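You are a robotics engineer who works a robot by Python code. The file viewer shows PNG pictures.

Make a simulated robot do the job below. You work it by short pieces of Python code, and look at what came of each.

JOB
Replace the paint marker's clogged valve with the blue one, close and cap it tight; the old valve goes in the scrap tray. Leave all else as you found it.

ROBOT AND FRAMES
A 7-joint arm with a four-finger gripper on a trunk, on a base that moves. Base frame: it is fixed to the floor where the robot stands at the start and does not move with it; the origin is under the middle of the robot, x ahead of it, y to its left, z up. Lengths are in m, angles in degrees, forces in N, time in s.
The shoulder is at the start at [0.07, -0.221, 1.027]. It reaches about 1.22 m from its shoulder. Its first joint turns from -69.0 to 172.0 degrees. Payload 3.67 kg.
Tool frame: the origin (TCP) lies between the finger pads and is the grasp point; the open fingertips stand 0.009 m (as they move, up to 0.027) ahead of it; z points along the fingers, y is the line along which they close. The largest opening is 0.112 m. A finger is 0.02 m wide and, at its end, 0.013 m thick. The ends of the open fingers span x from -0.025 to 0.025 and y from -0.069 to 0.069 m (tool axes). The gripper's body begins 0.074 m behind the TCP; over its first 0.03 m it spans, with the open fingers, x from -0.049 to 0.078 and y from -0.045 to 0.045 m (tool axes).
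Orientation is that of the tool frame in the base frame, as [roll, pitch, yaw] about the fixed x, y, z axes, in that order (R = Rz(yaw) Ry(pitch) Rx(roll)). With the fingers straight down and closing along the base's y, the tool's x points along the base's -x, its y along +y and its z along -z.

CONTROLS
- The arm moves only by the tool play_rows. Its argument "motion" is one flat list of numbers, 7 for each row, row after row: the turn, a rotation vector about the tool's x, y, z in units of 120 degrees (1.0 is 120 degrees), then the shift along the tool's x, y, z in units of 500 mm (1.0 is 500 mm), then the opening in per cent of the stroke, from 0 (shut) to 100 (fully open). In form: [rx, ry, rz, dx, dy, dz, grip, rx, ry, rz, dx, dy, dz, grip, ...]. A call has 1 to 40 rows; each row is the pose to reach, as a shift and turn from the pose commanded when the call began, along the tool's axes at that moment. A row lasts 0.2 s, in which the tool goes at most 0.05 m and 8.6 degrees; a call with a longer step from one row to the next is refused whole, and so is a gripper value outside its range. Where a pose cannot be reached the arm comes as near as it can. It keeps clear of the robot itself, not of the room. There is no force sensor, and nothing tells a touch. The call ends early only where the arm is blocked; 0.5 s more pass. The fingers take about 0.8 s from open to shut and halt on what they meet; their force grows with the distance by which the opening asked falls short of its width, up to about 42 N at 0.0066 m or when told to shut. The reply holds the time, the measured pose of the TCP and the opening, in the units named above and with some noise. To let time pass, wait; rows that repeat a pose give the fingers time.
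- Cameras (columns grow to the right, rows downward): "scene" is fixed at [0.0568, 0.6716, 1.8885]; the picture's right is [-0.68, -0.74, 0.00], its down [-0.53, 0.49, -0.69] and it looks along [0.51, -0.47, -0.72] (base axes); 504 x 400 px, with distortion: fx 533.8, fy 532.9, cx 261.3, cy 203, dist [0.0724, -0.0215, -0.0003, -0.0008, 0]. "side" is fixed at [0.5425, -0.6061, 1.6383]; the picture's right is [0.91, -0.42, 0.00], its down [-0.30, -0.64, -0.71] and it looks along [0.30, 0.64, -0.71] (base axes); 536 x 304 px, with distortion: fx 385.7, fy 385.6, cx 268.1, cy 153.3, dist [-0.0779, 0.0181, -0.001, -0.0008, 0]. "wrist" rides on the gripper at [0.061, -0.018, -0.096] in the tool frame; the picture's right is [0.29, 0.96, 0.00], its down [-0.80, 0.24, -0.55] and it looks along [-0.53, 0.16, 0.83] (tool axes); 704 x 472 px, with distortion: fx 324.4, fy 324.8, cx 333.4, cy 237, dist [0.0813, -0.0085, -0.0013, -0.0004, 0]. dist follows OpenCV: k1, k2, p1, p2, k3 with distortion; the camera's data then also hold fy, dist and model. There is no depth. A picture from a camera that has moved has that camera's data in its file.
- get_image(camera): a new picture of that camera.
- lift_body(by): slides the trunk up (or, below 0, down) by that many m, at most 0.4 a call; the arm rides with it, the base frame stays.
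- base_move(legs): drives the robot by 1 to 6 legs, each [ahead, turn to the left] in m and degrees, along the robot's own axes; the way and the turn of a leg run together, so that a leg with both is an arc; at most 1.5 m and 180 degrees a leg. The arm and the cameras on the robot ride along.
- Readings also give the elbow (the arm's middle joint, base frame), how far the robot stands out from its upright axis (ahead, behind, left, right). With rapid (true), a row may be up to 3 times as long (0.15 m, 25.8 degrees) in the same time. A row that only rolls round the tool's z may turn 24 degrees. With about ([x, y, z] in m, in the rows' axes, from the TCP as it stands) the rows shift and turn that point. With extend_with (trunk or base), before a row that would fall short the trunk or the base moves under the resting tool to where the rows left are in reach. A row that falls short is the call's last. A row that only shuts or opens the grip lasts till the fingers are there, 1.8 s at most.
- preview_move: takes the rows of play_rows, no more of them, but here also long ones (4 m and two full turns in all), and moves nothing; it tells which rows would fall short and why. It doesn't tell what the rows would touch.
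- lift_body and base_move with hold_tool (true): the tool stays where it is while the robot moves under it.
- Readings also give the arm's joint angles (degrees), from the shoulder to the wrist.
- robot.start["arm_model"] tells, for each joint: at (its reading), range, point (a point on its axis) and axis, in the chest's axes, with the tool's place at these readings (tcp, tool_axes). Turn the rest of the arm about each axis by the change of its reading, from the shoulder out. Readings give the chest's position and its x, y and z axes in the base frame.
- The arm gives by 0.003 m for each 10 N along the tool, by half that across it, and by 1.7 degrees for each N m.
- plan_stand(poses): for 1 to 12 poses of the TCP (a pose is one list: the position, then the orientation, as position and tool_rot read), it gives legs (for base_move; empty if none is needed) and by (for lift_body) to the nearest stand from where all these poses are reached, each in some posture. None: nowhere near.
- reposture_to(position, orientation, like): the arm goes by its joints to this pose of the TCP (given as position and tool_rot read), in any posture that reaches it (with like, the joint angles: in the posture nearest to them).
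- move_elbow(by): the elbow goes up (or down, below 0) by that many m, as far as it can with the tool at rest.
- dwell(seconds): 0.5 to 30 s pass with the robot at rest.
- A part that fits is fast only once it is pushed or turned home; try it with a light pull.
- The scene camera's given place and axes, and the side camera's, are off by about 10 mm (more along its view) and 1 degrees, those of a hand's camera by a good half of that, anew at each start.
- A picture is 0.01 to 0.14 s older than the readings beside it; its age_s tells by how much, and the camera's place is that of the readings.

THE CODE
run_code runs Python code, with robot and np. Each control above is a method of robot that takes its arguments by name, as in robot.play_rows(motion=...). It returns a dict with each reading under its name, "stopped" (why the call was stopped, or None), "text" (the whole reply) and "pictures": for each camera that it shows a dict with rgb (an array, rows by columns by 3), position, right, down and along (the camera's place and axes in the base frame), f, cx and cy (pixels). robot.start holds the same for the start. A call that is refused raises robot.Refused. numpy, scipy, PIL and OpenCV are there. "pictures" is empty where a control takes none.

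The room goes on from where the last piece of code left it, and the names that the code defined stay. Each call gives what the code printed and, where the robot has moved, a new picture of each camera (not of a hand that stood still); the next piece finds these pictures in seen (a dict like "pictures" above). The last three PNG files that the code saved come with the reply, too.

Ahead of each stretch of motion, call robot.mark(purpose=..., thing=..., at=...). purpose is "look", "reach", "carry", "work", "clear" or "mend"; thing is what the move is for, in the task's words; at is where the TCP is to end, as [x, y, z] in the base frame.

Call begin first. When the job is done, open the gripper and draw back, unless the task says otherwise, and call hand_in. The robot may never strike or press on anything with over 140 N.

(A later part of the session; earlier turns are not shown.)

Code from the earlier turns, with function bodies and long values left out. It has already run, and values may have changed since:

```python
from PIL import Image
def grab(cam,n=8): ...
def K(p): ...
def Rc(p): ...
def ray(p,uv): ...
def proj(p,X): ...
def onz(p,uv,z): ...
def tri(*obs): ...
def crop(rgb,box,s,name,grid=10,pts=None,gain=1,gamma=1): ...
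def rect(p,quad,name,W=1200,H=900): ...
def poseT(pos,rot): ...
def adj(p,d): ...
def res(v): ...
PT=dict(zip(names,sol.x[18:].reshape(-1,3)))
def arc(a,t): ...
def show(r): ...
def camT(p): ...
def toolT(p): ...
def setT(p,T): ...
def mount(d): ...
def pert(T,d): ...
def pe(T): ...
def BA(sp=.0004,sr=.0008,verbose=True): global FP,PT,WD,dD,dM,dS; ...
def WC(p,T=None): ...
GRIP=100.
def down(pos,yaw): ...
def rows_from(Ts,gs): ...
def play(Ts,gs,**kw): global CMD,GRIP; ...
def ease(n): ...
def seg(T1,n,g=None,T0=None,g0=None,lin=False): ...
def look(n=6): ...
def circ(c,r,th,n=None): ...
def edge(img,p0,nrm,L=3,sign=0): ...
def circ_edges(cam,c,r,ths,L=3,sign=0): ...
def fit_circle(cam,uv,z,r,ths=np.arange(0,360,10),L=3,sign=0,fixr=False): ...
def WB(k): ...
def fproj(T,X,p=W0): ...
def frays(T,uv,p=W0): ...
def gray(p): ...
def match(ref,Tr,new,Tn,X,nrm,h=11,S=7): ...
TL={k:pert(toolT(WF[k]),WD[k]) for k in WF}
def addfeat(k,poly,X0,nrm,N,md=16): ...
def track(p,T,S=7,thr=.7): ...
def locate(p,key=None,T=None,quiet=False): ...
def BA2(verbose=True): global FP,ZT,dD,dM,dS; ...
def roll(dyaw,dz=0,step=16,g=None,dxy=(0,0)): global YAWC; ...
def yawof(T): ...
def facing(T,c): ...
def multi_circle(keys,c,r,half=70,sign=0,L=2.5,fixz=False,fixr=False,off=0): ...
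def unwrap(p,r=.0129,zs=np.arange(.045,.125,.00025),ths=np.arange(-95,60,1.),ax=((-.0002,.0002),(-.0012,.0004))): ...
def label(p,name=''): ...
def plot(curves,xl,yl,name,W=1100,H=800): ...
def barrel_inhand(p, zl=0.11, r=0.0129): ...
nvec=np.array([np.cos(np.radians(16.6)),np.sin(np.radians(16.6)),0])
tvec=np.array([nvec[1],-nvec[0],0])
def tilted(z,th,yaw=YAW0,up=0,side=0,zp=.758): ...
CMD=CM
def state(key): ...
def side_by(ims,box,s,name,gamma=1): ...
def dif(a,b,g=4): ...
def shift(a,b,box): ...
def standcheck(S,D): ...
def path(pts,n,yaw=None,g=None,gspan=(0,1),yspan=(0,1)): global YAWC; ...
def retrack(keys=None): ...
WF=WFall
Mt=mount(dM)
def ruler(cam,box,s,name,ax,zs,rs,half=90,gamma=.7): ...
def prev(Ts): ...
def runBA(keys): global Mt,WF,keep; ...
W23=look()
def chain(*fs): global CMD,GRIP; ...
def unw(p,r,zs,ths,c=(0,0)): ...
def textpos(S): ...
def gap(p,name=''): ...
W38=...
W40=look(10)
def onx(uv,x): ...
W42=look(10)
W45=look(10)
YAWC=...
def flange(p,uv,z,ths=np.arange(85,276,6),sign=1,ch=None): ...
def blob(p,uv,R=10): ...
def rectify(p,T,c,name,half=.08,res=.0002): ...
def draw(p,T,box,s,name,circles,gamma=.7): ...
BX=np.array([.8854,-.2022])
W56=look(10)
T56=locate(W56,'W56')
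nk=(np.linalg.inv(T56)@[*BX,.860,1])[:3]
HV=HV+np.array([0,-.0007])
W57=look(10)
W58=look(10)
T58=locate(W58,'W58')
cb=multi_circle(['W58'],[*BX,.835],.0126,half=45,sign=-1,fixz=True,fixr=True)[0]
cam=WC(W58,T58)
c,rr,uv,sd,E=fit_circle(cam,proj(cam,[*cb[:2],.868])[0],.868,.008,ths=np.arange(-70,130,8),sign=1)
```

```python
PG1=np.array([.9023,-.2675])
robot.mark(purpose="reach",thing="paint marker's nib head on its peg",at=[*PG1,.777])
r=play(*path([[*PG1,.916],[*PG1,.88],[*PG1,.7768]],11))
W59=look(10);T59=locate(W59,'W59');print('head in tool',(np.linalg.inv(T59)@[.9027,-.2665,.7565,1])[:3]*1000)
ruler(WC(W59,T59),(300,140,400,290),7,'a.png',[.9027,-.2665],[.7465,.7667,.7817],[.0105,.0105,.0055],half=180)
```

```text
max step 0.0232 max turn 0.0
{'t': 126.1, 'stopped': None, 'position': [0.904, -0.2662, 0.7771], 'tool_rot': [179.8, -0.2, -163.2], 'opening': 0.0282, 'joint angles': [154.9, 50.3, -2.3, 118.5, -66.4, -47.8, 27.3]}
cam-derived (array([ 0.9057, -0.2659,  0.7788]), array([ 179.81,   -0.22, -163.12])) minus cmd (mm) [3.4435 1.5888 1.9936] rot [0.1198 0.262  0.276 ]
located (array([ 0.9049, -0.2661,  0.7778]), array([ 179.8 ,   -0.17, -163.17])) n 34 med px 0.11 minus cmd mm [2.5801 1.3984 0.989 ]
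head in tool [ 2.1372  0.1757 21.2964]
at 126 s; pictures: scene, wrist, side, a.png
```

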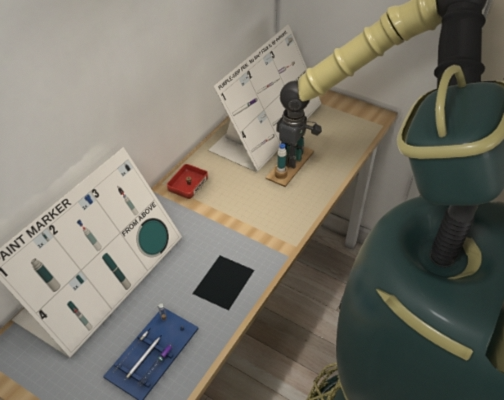

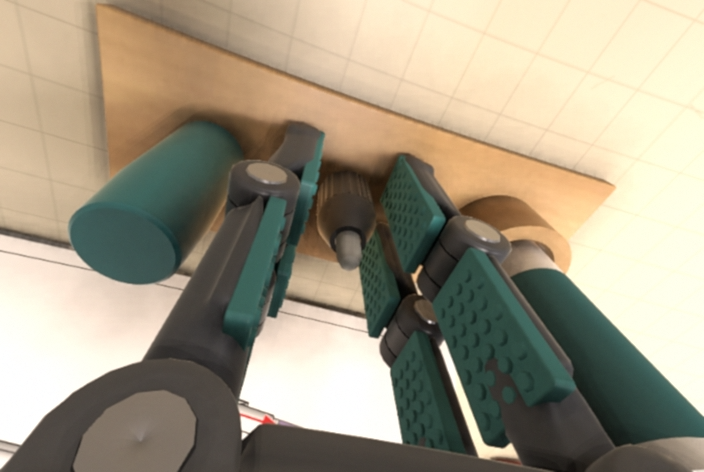

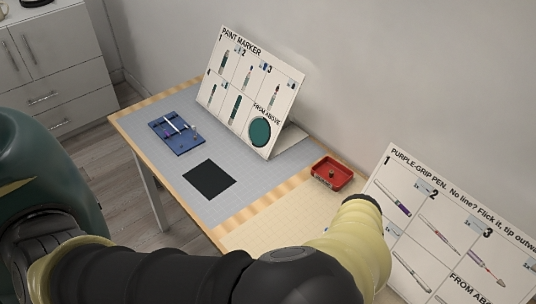

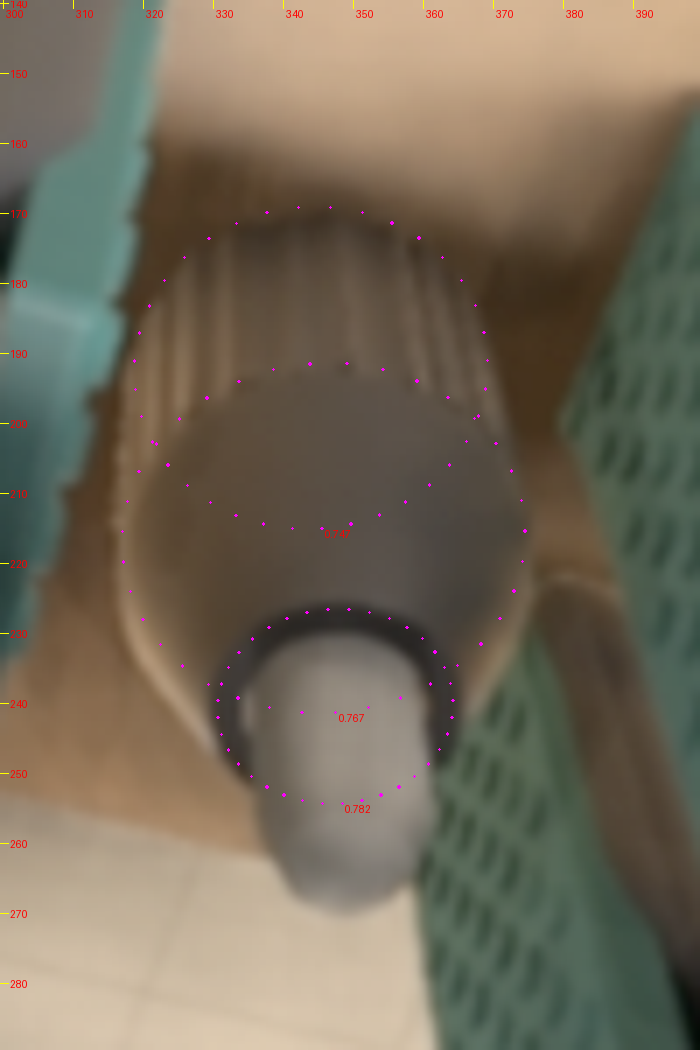

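```python
PG1=PG1-nvec[:2]*.0017
T=down([*PG1,.7764],YAWC)
r=play([T,T],[21,0])
W60=look(10);T60=locate(W60,'W60')
side_by([W23['rgb'],W42['rgb'],W60['rgb']],(320,150,380,285),7,'a.png',gamma=.6)
```

```text
{'t': 126.8, 'stopped': None, 'position': [0.9014, -0.2663, 0.7762], 'tool_rot': [179.8, -0.2, -163.2], 'opening': 0.0199, 'joint angles': [155.0, 50.3, -2.5, 118.7, -66.5, -47.6, 27.4]}
cam-derived (array([ 0.9026, -0.2661,  0.7769]), array([ 179.71,   -0.15, -163.16])) minus cmd (mm) [1.9457 1.8424 0.496 ] rot [0.2387 0.2306 0.2425]
located (array([ 0.9031, -0.266 ,  0.7766]), array([ 179.76,   -0.2 , -163.14])) n 38 med px 0.16 minus cmd mm [2.3818 1.975  0.2309]
at 127 s; pictures: scene, wrist, side, a.png
```

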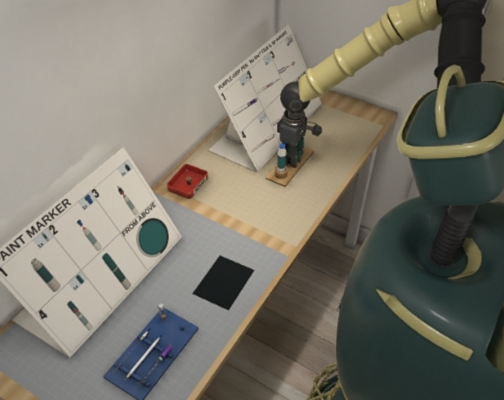

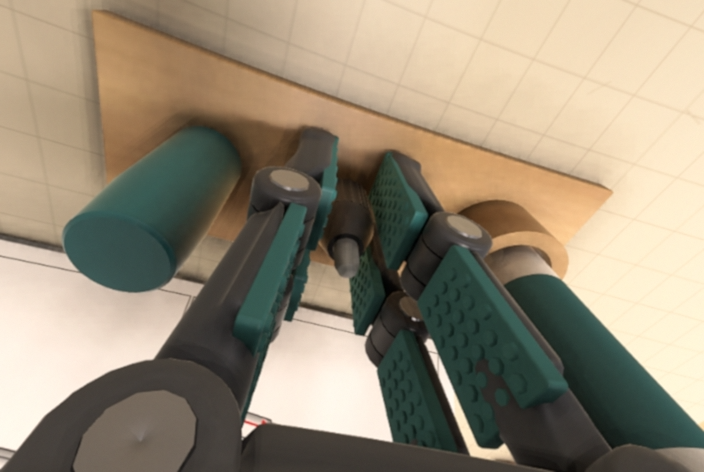

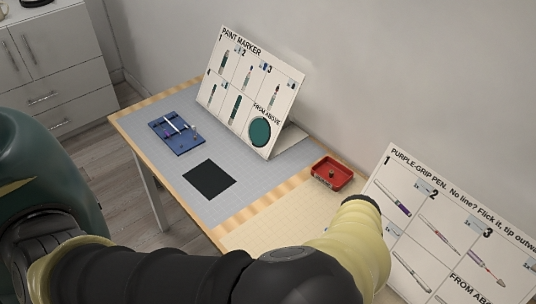

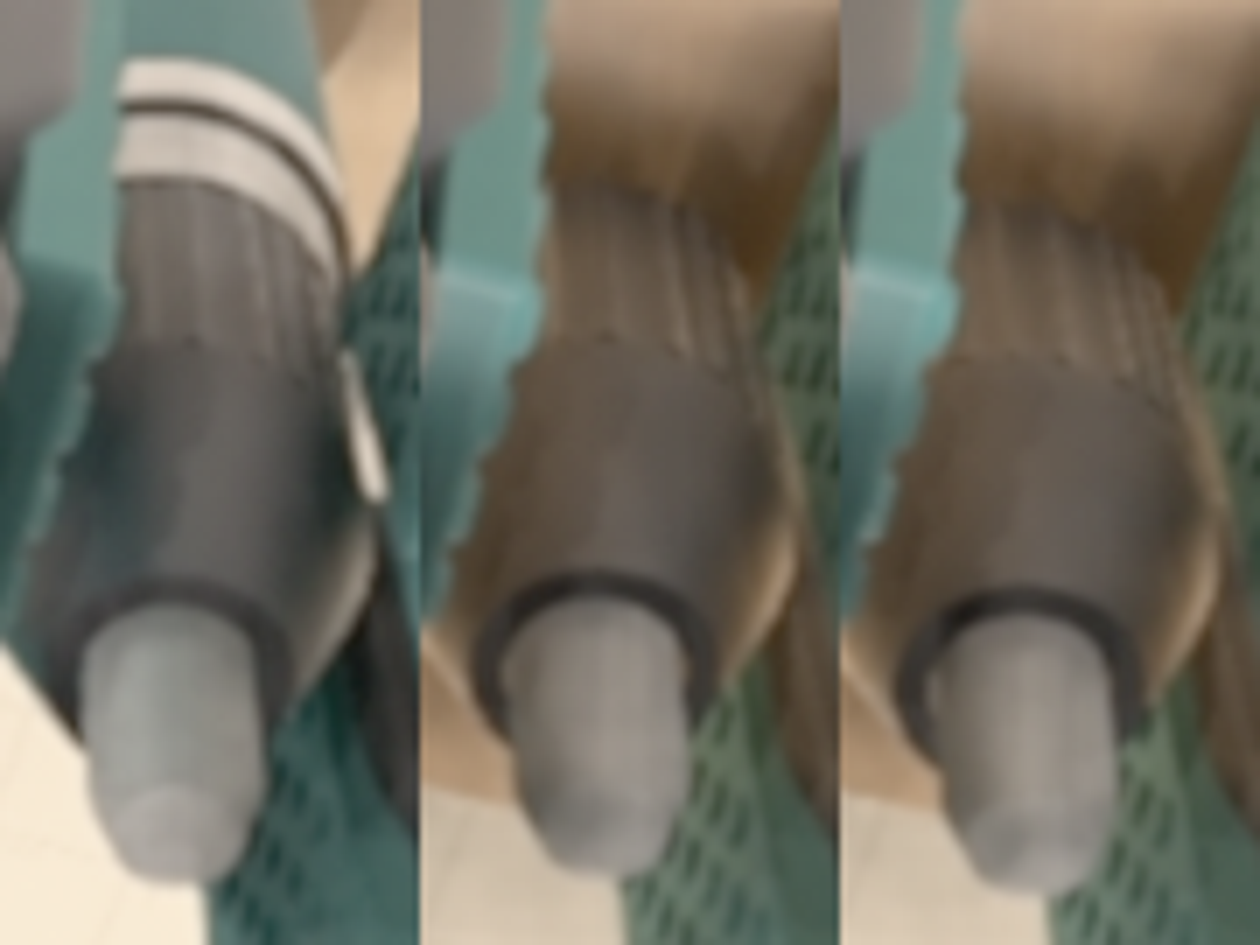

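```python
H=np.array([.8832,-.2044])
robot.mark(purpose="carry",thing="paint marker's nib head onto the neck",at=[*H,.883])
r=play(*path([[*PG1,.87],[*PG1,.922],[*(H*.8+PG1*.2),.925],[*H,.906]],13))
W61=look(12);T61=locate(W61,'W61')
side_by([W40['rgb'],W61['rgb']],(315,125,385,285),7,'a.png',gamma=.7)
def head_fit(p):
    cam=setT(p,Mt);out=[]
    for z,r0,ths,sg in((-.0045,.0055,np.arange(-100,80,8),1),):
        for zz_ in(z,):
            c,rr,u,sd,E=fit_circle(cam,fproj(Mt,[0,0,zz_])[0],zz_,r0,ths=ths,sign=sg);out.append((c*1000,round(rr*1000,2),round(sd*1000,2)))
    return out
for k in('W23','W33','W39','W40','W42','W60','W61'): print(k,head_fit(WF[k]))
print('neck in tool',(np.linalg.inv(T61)@[*BX,.864,1])[:3]*1000)
```

```text
max step 0.0212 max turn 0.0
{'t': 129.9, 'stopped': None, 'position': [0.8817, -0.2024, 0.905], 'tool_rot': [179.8, -0.2, -163.2], 'opening': 0.0199, 'joint angles': [164.5, 45.0, 3.2, 121.3, -56.0, -56.8, 28.3]}
cam-derived (array([ 0.8832, -0.2037,  0.9069]), array([ 179.86,   -0.09, -163.06])) minus cmd (mm) [0.0332 0.7314 0.9137] rot [0.1097 0.1252 0.3399]
located (array([ 0.8835, -0.2026,  0.9062]), array([ 179.8 ,   -0.15, -163.13])) n 96 med px 0.09 minus cmd mm [0.2816 1.7535 0.2121]
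W23 [(array([-0.3274, -0.29  , -4.5   ]), np.float64(6.11), np.float64(0.16))]
W33 [(array([ 0.0088, -0.2664, -4.5   ]), np.float64(6.07), np.float64(0.18))]
W39 [(array([ 0.0862, -0.245 , -4.5   ]), np.float64(6.15), np.float64(0.24))]
W40 [(array([ 0.1544, -0.2193, -4.5   ]), np.float64(6.08), np.float64(0.2))]
W42 [(array([ 0.2065, -0.1474, -4.5   ]), np.float64(6.03), np.float64(0.08))]
W60 [(array([-0.5873,  0.3735, -4.5   ]), np.float64(6.06), np.float64(0.06))]
W61 [(array([-0.552 ,  0.3934, -4.5   ]), np.float64(6.04), np.float64(0.11))]
neck in tool [-2.0795 -0.2761 42.2059]
at 130 s; pictures: scene, wrist, side, a.png
```

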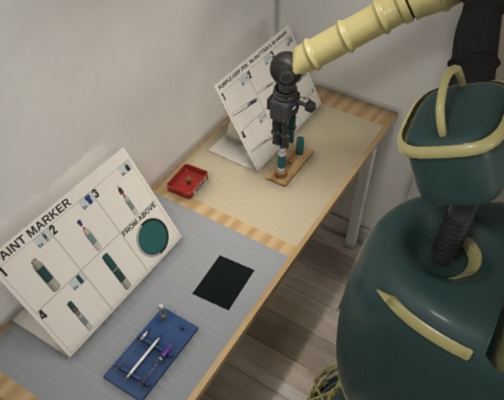

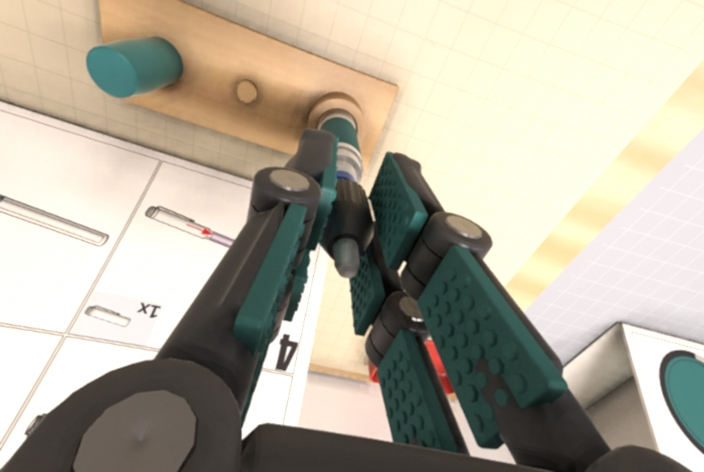

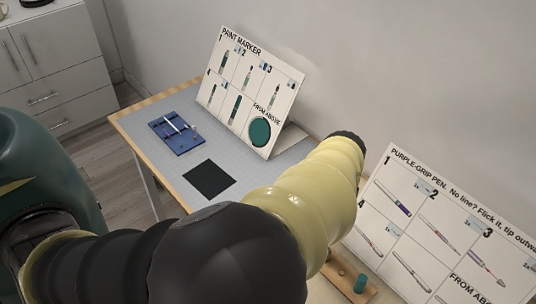

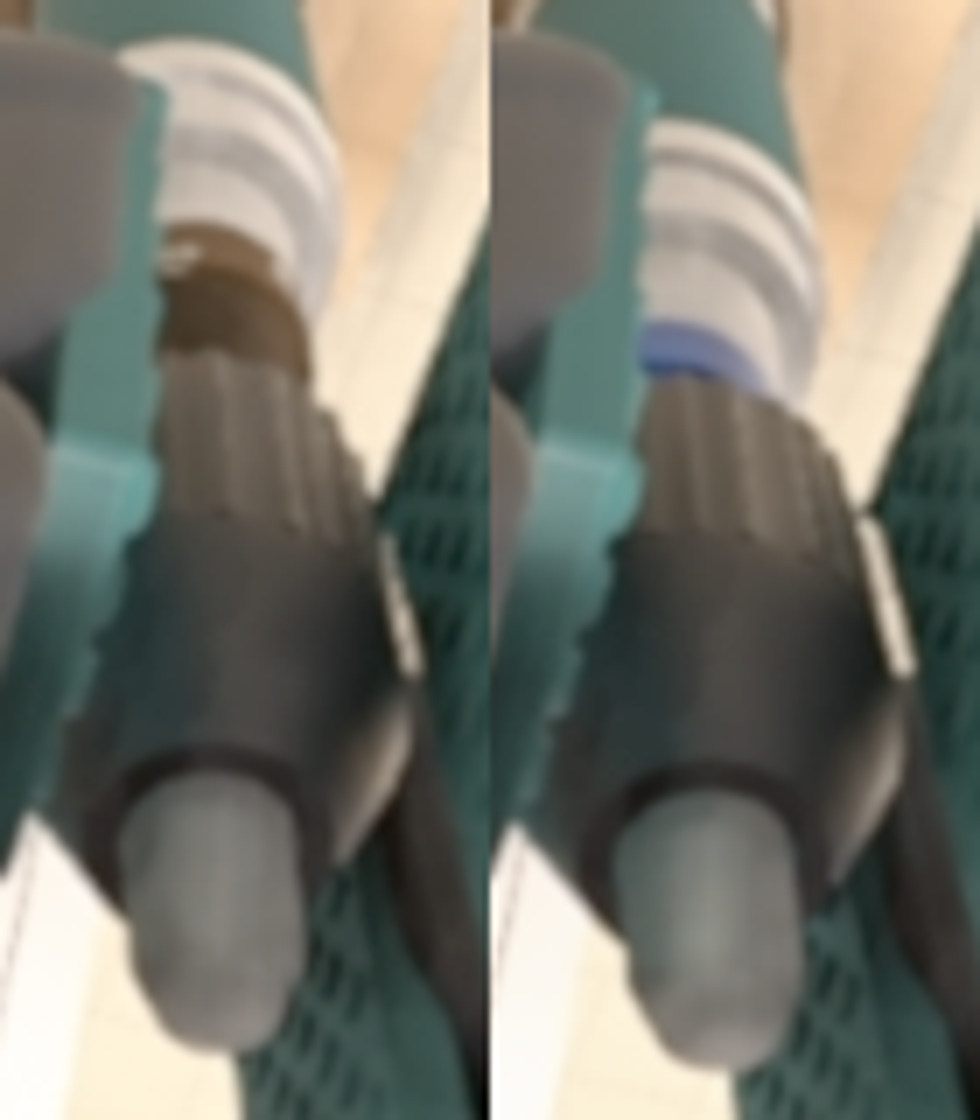

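```python
def mouth(p,T):
    cam=setT(p,Mt);c=np.array([-.001,.0002,.029])
    E=circ_edges(cam,c,.0105,np.arange(5,62,3),2.5,1);d=frays(Mt,E);Q=Mt[:3,3]+d*((.029-Mt[2,3])/d[:,2])[:,None]
    return Q
H=H+nvec[:2]*.0009+tvec[:2]*.0005
r=play(*seg(down([*H,.8985],YAWC),3))
W62=look(12);T62=locate(W62,'W62')
nk=(np.linalg.inv(T62)@[*BX,.868,1])[:3];print('flange top in tool',nk*1000)
draw(W62,Mt,(320,140,380,220),12,'a.png',[(np.array([-.001,.0002,.029]),.0105),(nk+[0,0,.008],.008)])
draw(W40,Mt,(320,140,380,220),12,'b.png',[(np.array([0,0,.030]),.0105)])
```

```text
{'t': 130.8, 'stopped': None, 'position': [0.8836, -0.2024, 0.8984], 'tool_rot': [179.8, -0.2, -163.2], 'opening': 0.0199, 'joint angles': [163.9, 44.9, 3.1, 121.4, -56.3, -56.1, 28.4]}
cam-derived (array([ 0.8847, -0.202 ,  0.8994]), array([ 179.62,   -0.17, -163.1 ])) minus cmd (mm) [0.5126 2.6635 0.9107] rot [0.3169 0.2677 0.301 ]
located (array([ 0.8845, -0.2031,  0.8995]), array([ 179.77,   -0.24, -163.15])) n 93 med px 0.09 minus cmd mm [0.2603 1.5288 0.9778]
flange top in tool [-1.2838  0.4588 31.4748]
at 131 s; pictures: scene, wrist, side, a.png, b.png
```

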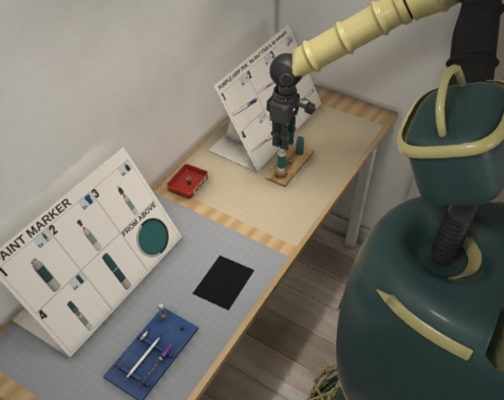

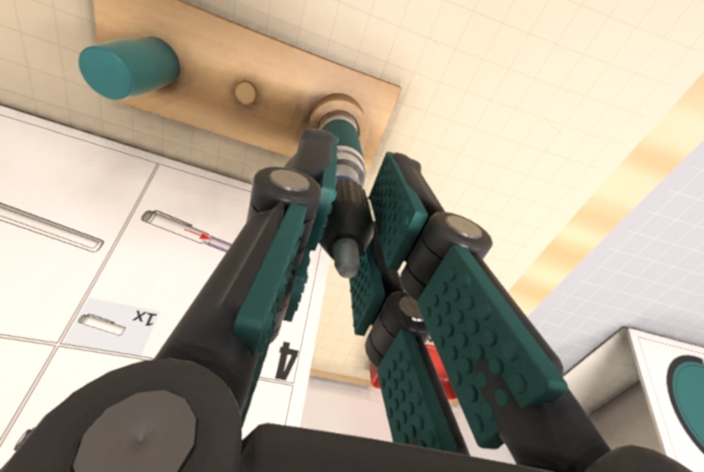

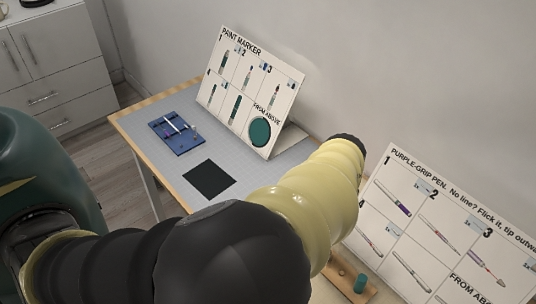

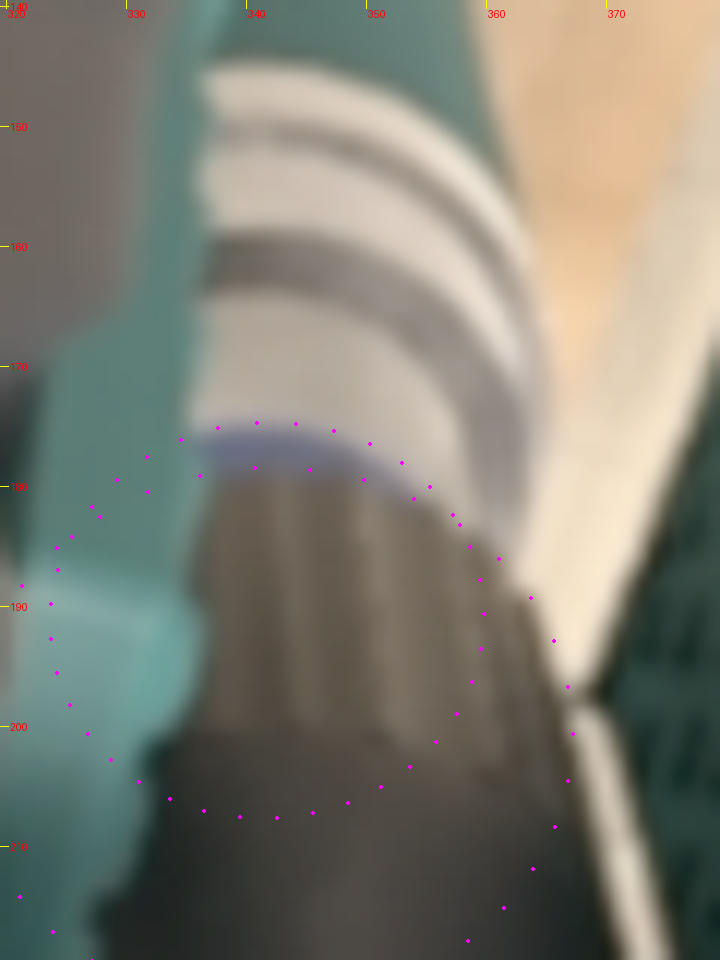

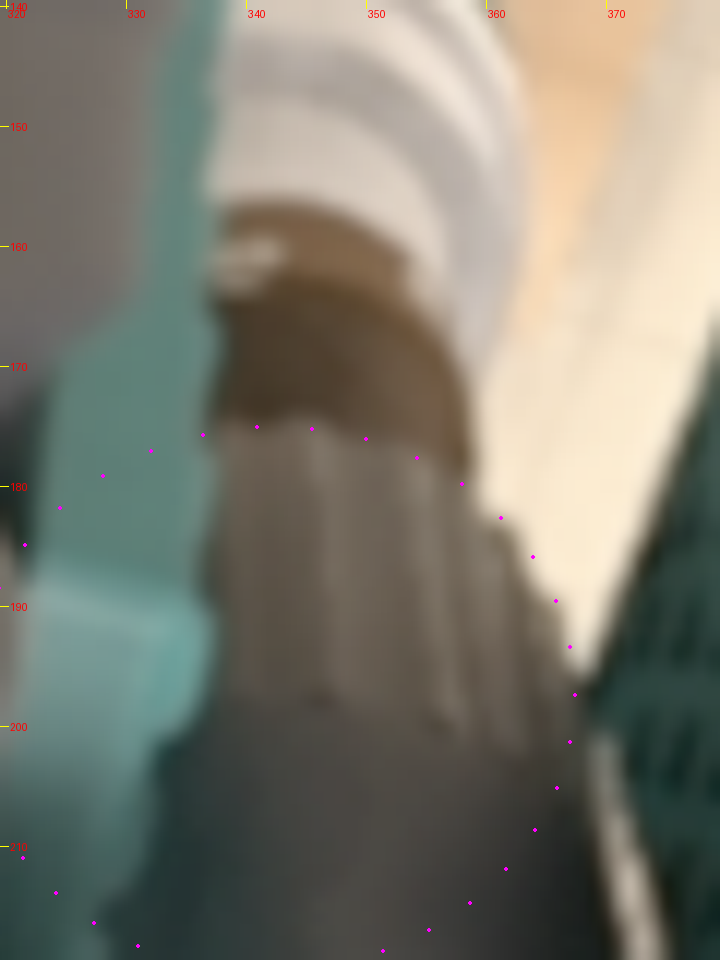

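```python
r=play(*seg(down([*H,.8935],YAWC),4))
W63=look(10);T63=locate(W63,'W63')
nk=(np.linalg.inv(T63)@[*BX,.860,1])[:3];print('neck in tool',nk*1000)
draw(W63,Mt,(320,140,380,220),12,'a.png',[(np.array([-.001,.0002,.029]),.0105),(nk,.008)])
```

```text
{'t': 132.1, 'stopped': None, 'position': [0.8856, -0.2016, 0.8925], 'tool_rot': [179.8, -0.2, -163.2], 'opening': 0.0199, 'joint angles': [163.1, 44.8, 3.2, 121.3, -56.5, -55.4, 28.6]}
cam-derived (array([ 0.8875, -0.2029,  0.8936]), array([ 179.8 ,   -0.12, -163.18])) minus cmd (mm) [3.3223 1.7106 0.0947] rot [0.1519 0.1737 0.2175]
located (array([ 0.8862, -0.202 ,  0.8938]), array([ 179.77,   -0.16, -163.16])) n 87 med px 0.09 minus cmd mm [1.9839 2.6287 0.318 ]
neck in tool [ 0.7181 -0.1077 33.82  ]
at 132 s; pictures: scene, wrist, side, a.png
```

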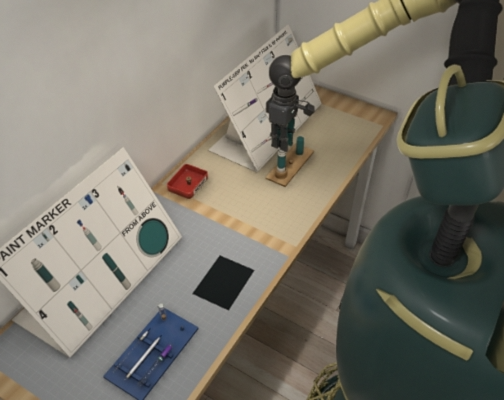

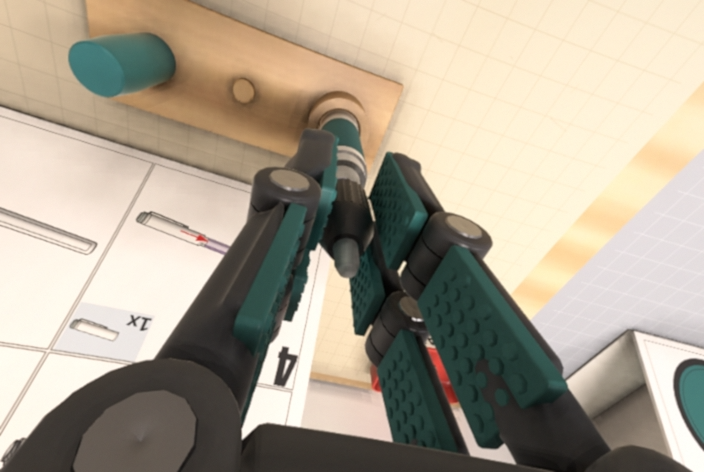

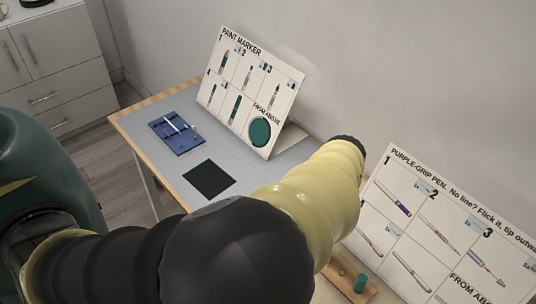

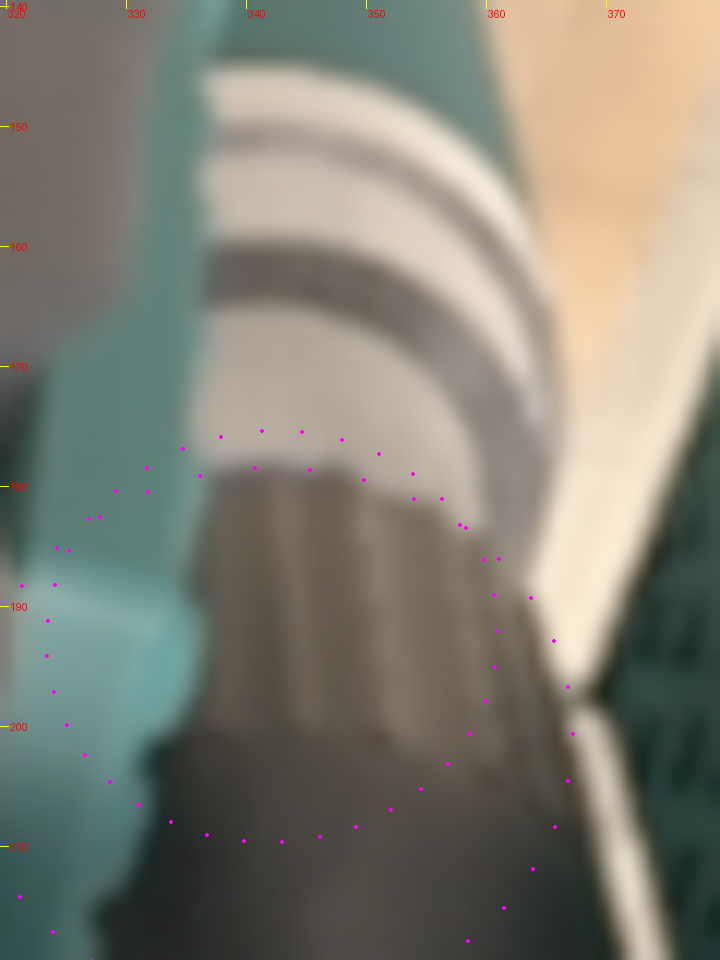

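```python
H=H-nvec[:2]*.0009
r=play(*seg(down([*H,.8855],YAWC),4))
W64=look(6);T64=locate(W64,'W64');gap(W64,'64')
if T64[2,3]-.8855<.0018:
    r=play(*seg(down([*H,.879],YAWC),4))
    W65=look(10);T65=locate(W65,'W65');gap(W65,'65')
    side_by([W38['rgb'],W64['rgb'],W65['rgb']],(320,110,380,280),7,'a.png',gamma=.7)
```

```text
{'t': 133.0, 'stopped': None, 'position': [0.885, -0.2032, 0.8863], 'tool_rot': [179.8, -0.2, -163.2], 'opening': 0.0199, 'joint angles': [162.6, 45.0, 3.0, 121.5, -57.3, -54.8, 29.0]}
cam-derived (array([ 0.8851, -0.2029,  0.8867]), array([ 179.76,   -0.17, -163.05])) minus cmd (mm) [1.8022 1.9374 1.1573] rot [0.1802 0.2336 0.3501]
located (array([ 0.8856, -0.2033,  0.8866]), array([ 179.77,   -0.14, -163.15])) n 82 med px 0.1 minus cmd mm [2.2102 1.5622 1.1327]
64 shoulder 37.74 label top 56.27
{'t': 134.0, 'stopped': None, 'position': [0.8837, -0.2025, 0.8812], 'tool_rot': [179.8, -0.3, -163.2], 'opening': 0.0193, 'joint angles': [162.2, 44.9, 2.8, 121.7, -57.5, -54.3, 29.1]}
cam-derived (array([ 0.8845, -0.2028,  0.8829]), array([ 179.85,   -0.32, -163.02])) minus cmd (mm) [1.191  2.0507 3.8726] rot [0.0537 0.3496 0.3779]
located (array([ 0.8842, -0.2033,  0.8824]), array([ 179.9 ,   -0.25, -163.13])) n 84 med px 0.1 minus cmd mm [0.8967 1.5302 3.4374]
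65 shoulder 33.47 label top 51.31
at 134 s; pictures: scene, wrist, side, a.png
```

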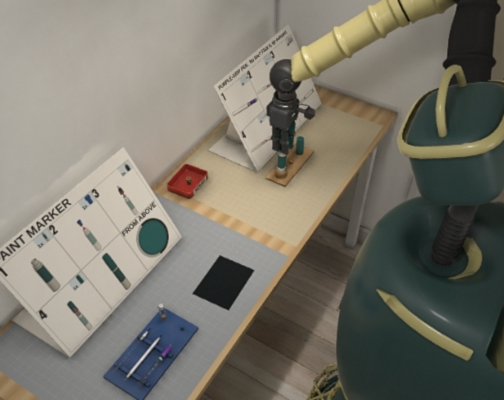

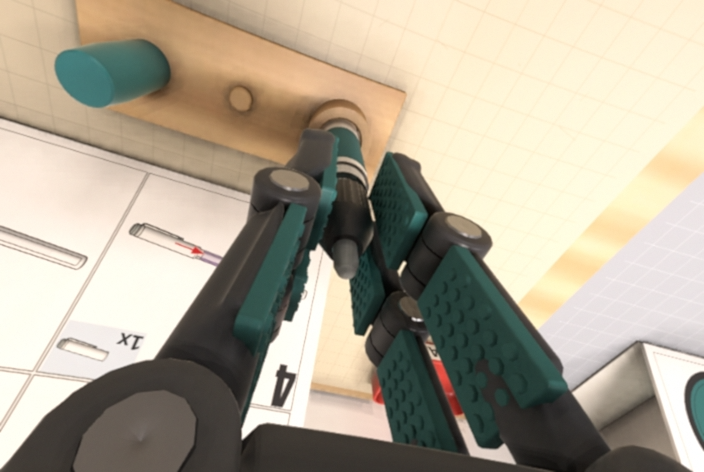

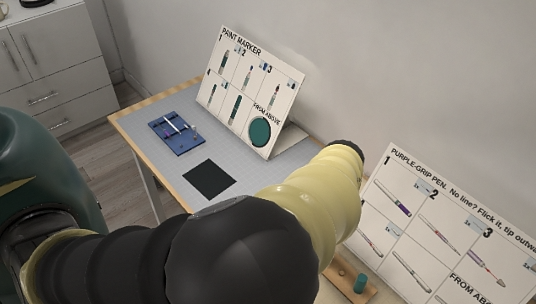

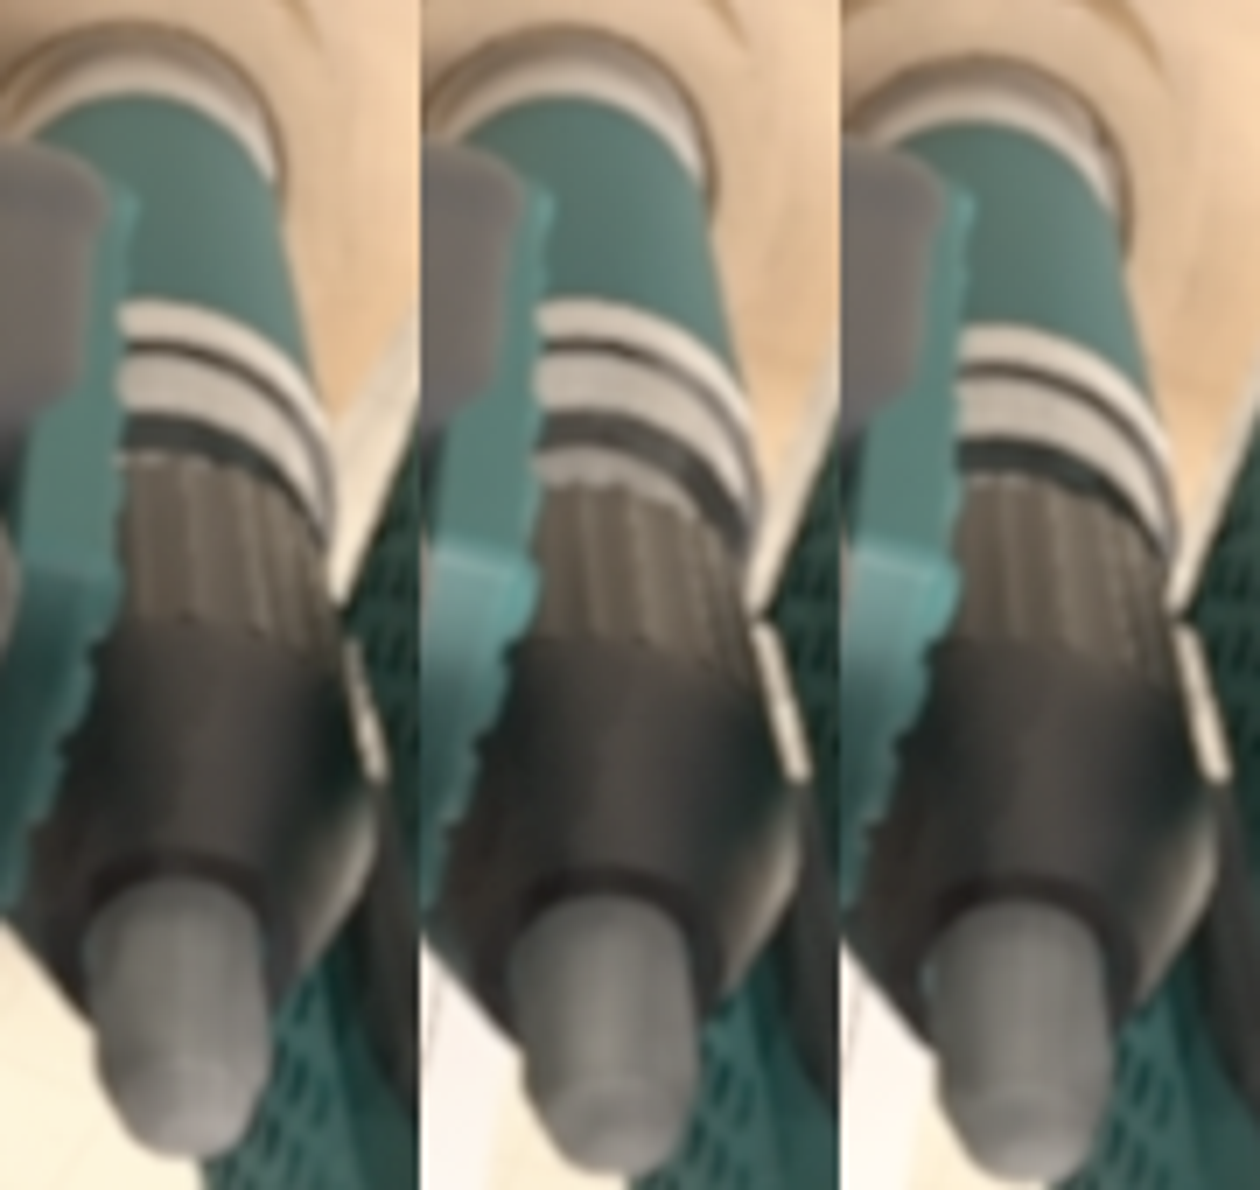

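```python
robot.mark(purpose="work",thing="paint marker's nib head, screwed on",at=[*H,.878])
r=play(*chain(lambda:roll(-16,dz=-.0007,step=8),lambda:roll(-164,step=16.4)))
W66=look(10);T66=locate(W66,'W66');gap(W66,'66')
side_by([W65['rgb'],W66['rgb']],(320,110,380,280),7,'a.png',gamma=.7)
```

```text
{'t': 136.9, 'stopped': None, 'position': [0.882, -0.2029, 0.882], 'tool_rot': [-179.9, -0.1, 16.7], 'opening': 0.0193, 'joint angles': [154.6, 3.5, -22.4, 121.8, 11.8, -33.8, 148.3]}
cam-derived (array([ 0.8836, -0.2035,  0.8821]), array([-179.7 ,   -0.16,   16.7 ])) minus cmd (mm) [0.2868 1.4163 3.7909] rot [ 0.3387 -0.0705  0.1046]
located (array([ 0.8848, -0.2037,  0.8813]), array([-179.78,   -0.13,   16.68])) n 76 med px 0.09 minus cmd mm [1.4176 1.2199 3.0018]
66 shoulder 32.86 label top 51.38
at 137 s; pictures: scene, wrist, side, a.png
```

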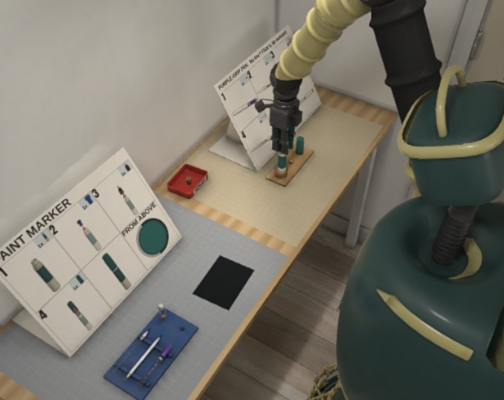

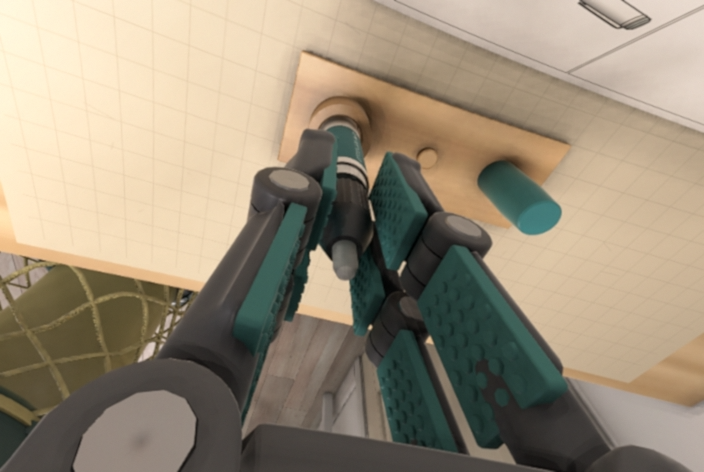

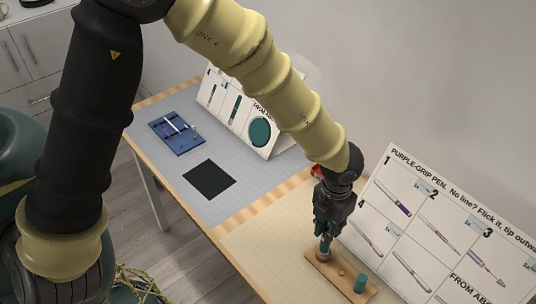

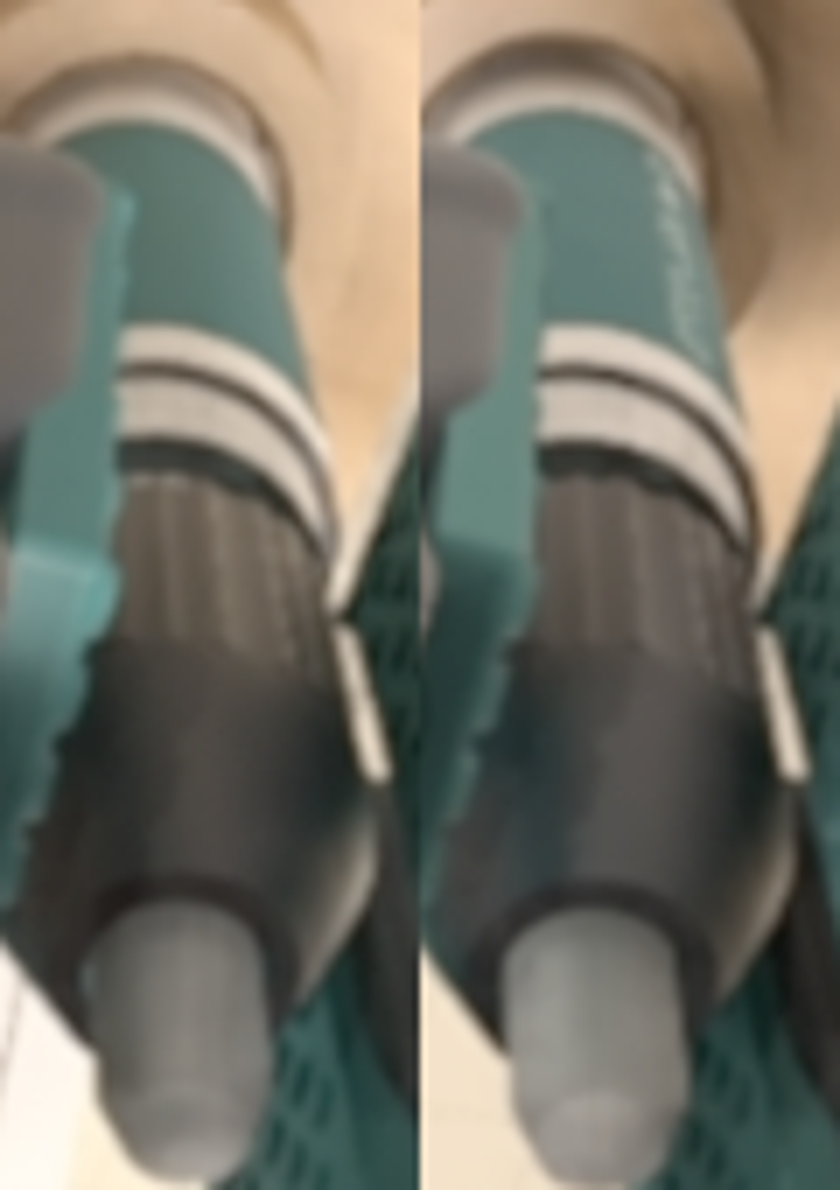

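```python
H=np.array([.8838,-.2035])
def regrip(z,dy):
    T=down([*CMD[:2,3],z-.0008],YAWC)
    return chain(lambda:([T],[GRIP]),lambda:([CMD.copy()],[31]),lambda:seg(down([*H,z],YAWC),1),lambda:roll(dy,step=22.5))
r=play(*regrip(.8820,360))
W67=look(8);T67=locate(W67,'W67')
def barrel(k):
    c=multi_circle([k],[*BX,.835],.0126,half=55,sign=-1,fixz=True,fixr=True)[0];e=c[:2]-TL[k][:2,3];print('barrel',c,'minus tool mm',e*1000);return c,e
c,e=barrel('W67')
ruler(WC(W67,T67),(295,90,405,280),6,'a.png',c[:2],[.8342,.839,.848,.853,.873,.888],[.0124,.0124,.0105,.0105,.0105,.0058],half=180)
```

```text
{'t': 141.4, 'stopped': None, 'position': [0.8842, -0.203, 0.8814], 'tool_rot': [-180.0, 0.1, 17.0], 'opening': 0.0349, 'joint angles': [155.4, 63.9, 21.3, 121.8, -72.2, -73.3, -140.7]}
cam-derived (array([ 0.8835, -0.2023,  0.8808]), array([-179.9 ,    0.07,   16.88])) minus cmd (mm) [-0.3453  1.2251 -1.1897] rot [0.0725 0.0997 0.283 ]
located (array([ 0.8847, -0.2026,  0.8822]), array([-179.96,    0.07,   16.84])) n 71 med px 0.09 minus cmd mm [0.8968 0.874  0.1532]
barrel [ 0.8844 -0.2029  0.835 ] minus tool mm [-0.2692 -0.2935]
at 141 s; pictures: scene, wrist, side, a.png
```

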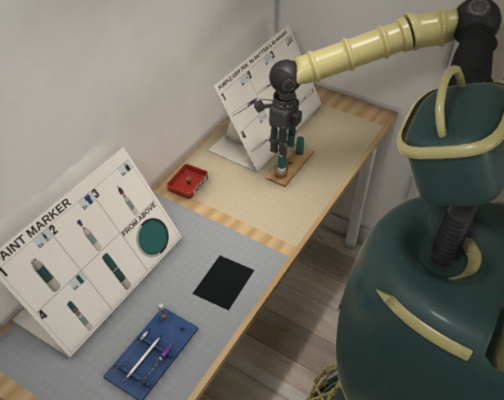

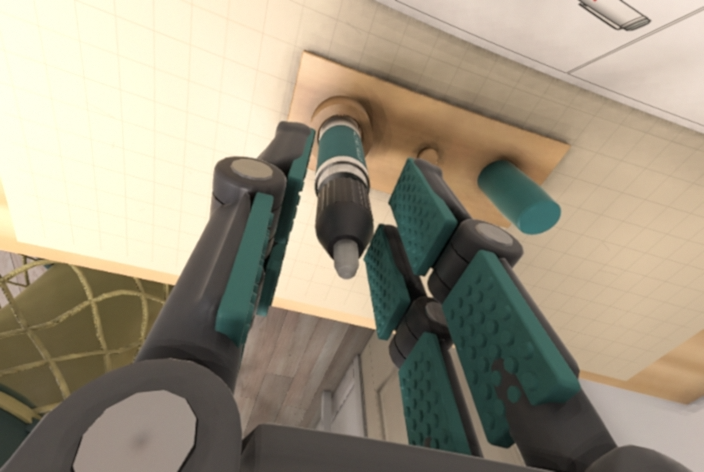

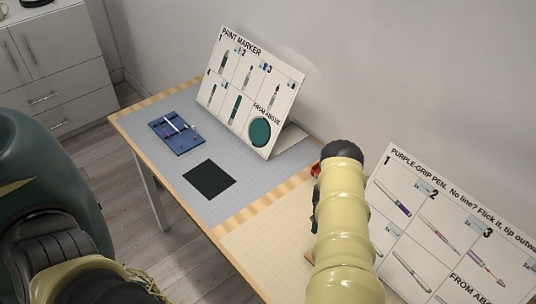

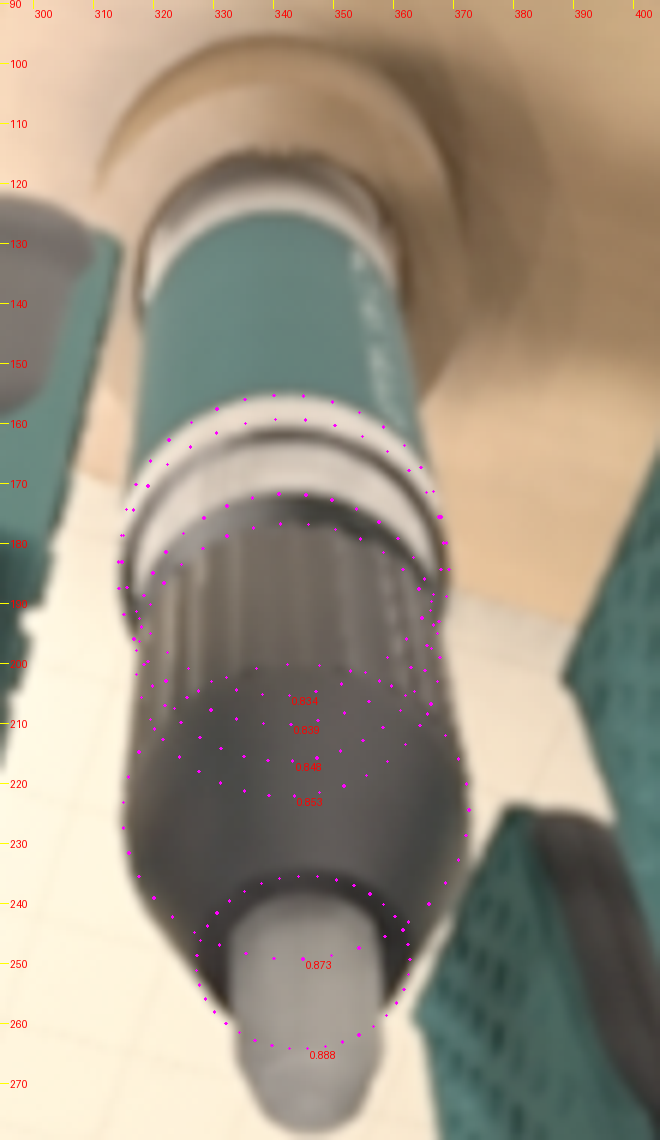

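```python
p=look(6);T=locate(p,'W68');barrel('W68');gap(p,'now')
crop(p['rgb'],(200,120,520,400),3,'w.png',grid=20)
Image.fromarray(grab('side',3)['rgb']).resize((1072,608)).save('s.png')
print(p['read'].keys())
```

```text
cam-derived (array([ 0.8835, -0.2023,  0.8808]), array([-179.9 ,    0.07,   16.88])) minus cmd (mm) [-0.3453  1.2251 -1.1897] rot [0.0725 0.0997 0.283 ]
located (array([ 0.8847, -0.2026,  0.8822]), array([-179.96,    0.07,   16.84])) n 69 med px 0.09 minus cmd mm [0.9058 0.8762 0.1597]
barrel [ 0.8844 -0.2029  0.835 ] minus tool mm [-0.273  -0.2937]
now shoulder 33.86 label top 52.25
dict_keys(['stopped', 'text', 'taken'])
at 141 s; pictures: w.png, s.png
```

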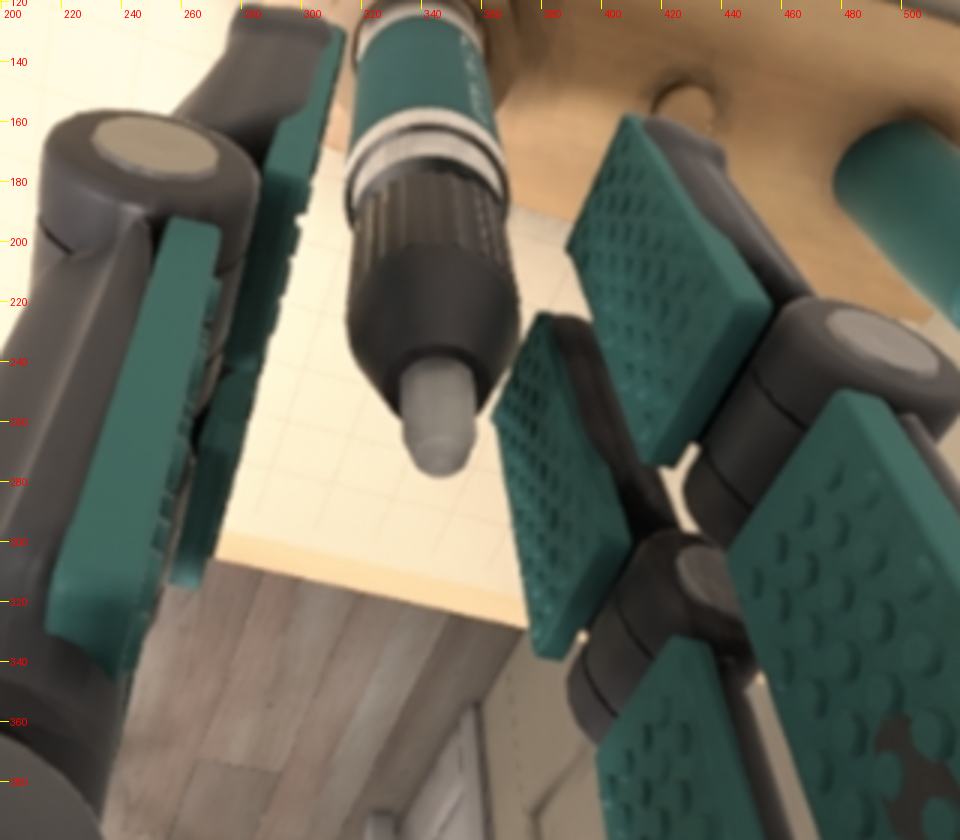

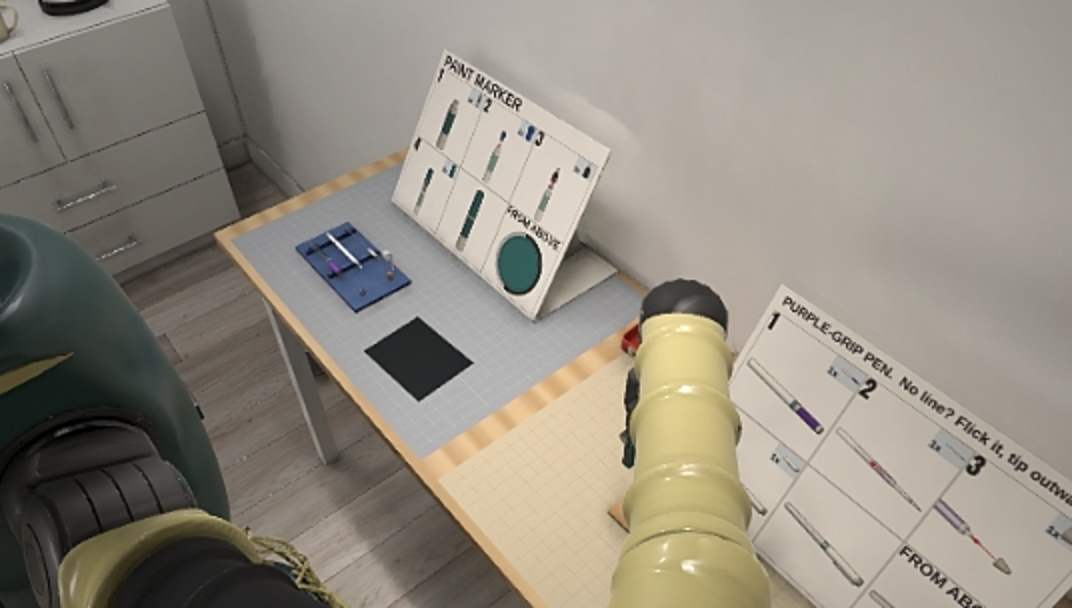

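```python
robot.mark(purpose="work",thing="marker head (screw it on)",at=[H[0],H[1],0.880])
r=play(*chain(lambda:([CMD.copy()],[0]),
   lambda:seg(down([*H,.8785],YAWC),1),
   lambda:roll(-176,step=18),lambda:roll(-8,dz=-.001,step=8.) if False else ([down([*H,.8775],YAWC-8)],[0])))  if False else None
def step1(dy,dz):
    global YAWC
    YAWC+=dy
    return [down(CMD[:3,3]+[0,0,dz],YAWC)],[GRIP]
print(YAWC)
r=play([CMD.copy()],[0])
p=look(4);locate(p,'W69');gap(p,'gripped')
crop(p['rgb'],(240,100,460,320),4,'w.png',grid=20)
```

```text
376.6
{'t': 142.0, 'stopped': None, 'position': [0.8841, -0.2032, 0.8819], 'tool_rot': [-179.9, 0.0, 17.0], 'opening': 0.019, 'joint angles': [155.5, 63.9, 21.3, 121.8, -72.2, -73.3, -140.8]}
cam-derived (array([ 0.8834, -0.2025,  0.8813]), array([-179.86,    0.07,   16.89])) minus cmd (mm) [-0.4464  0.9824 -0.7101] rot [0.1115 0.1034 0.2916]
located (array([ 0.8845, -0.2028,  0.8827]), array([-179.93,    0.05,   16.85])) n 76 med px 0.1 minus cmd mm [0.7248 0.7198 0.6591]
gripped shoulder 35.15 label top 53.92
at 142 s; pictures: scene, wrist, side, w.png
```

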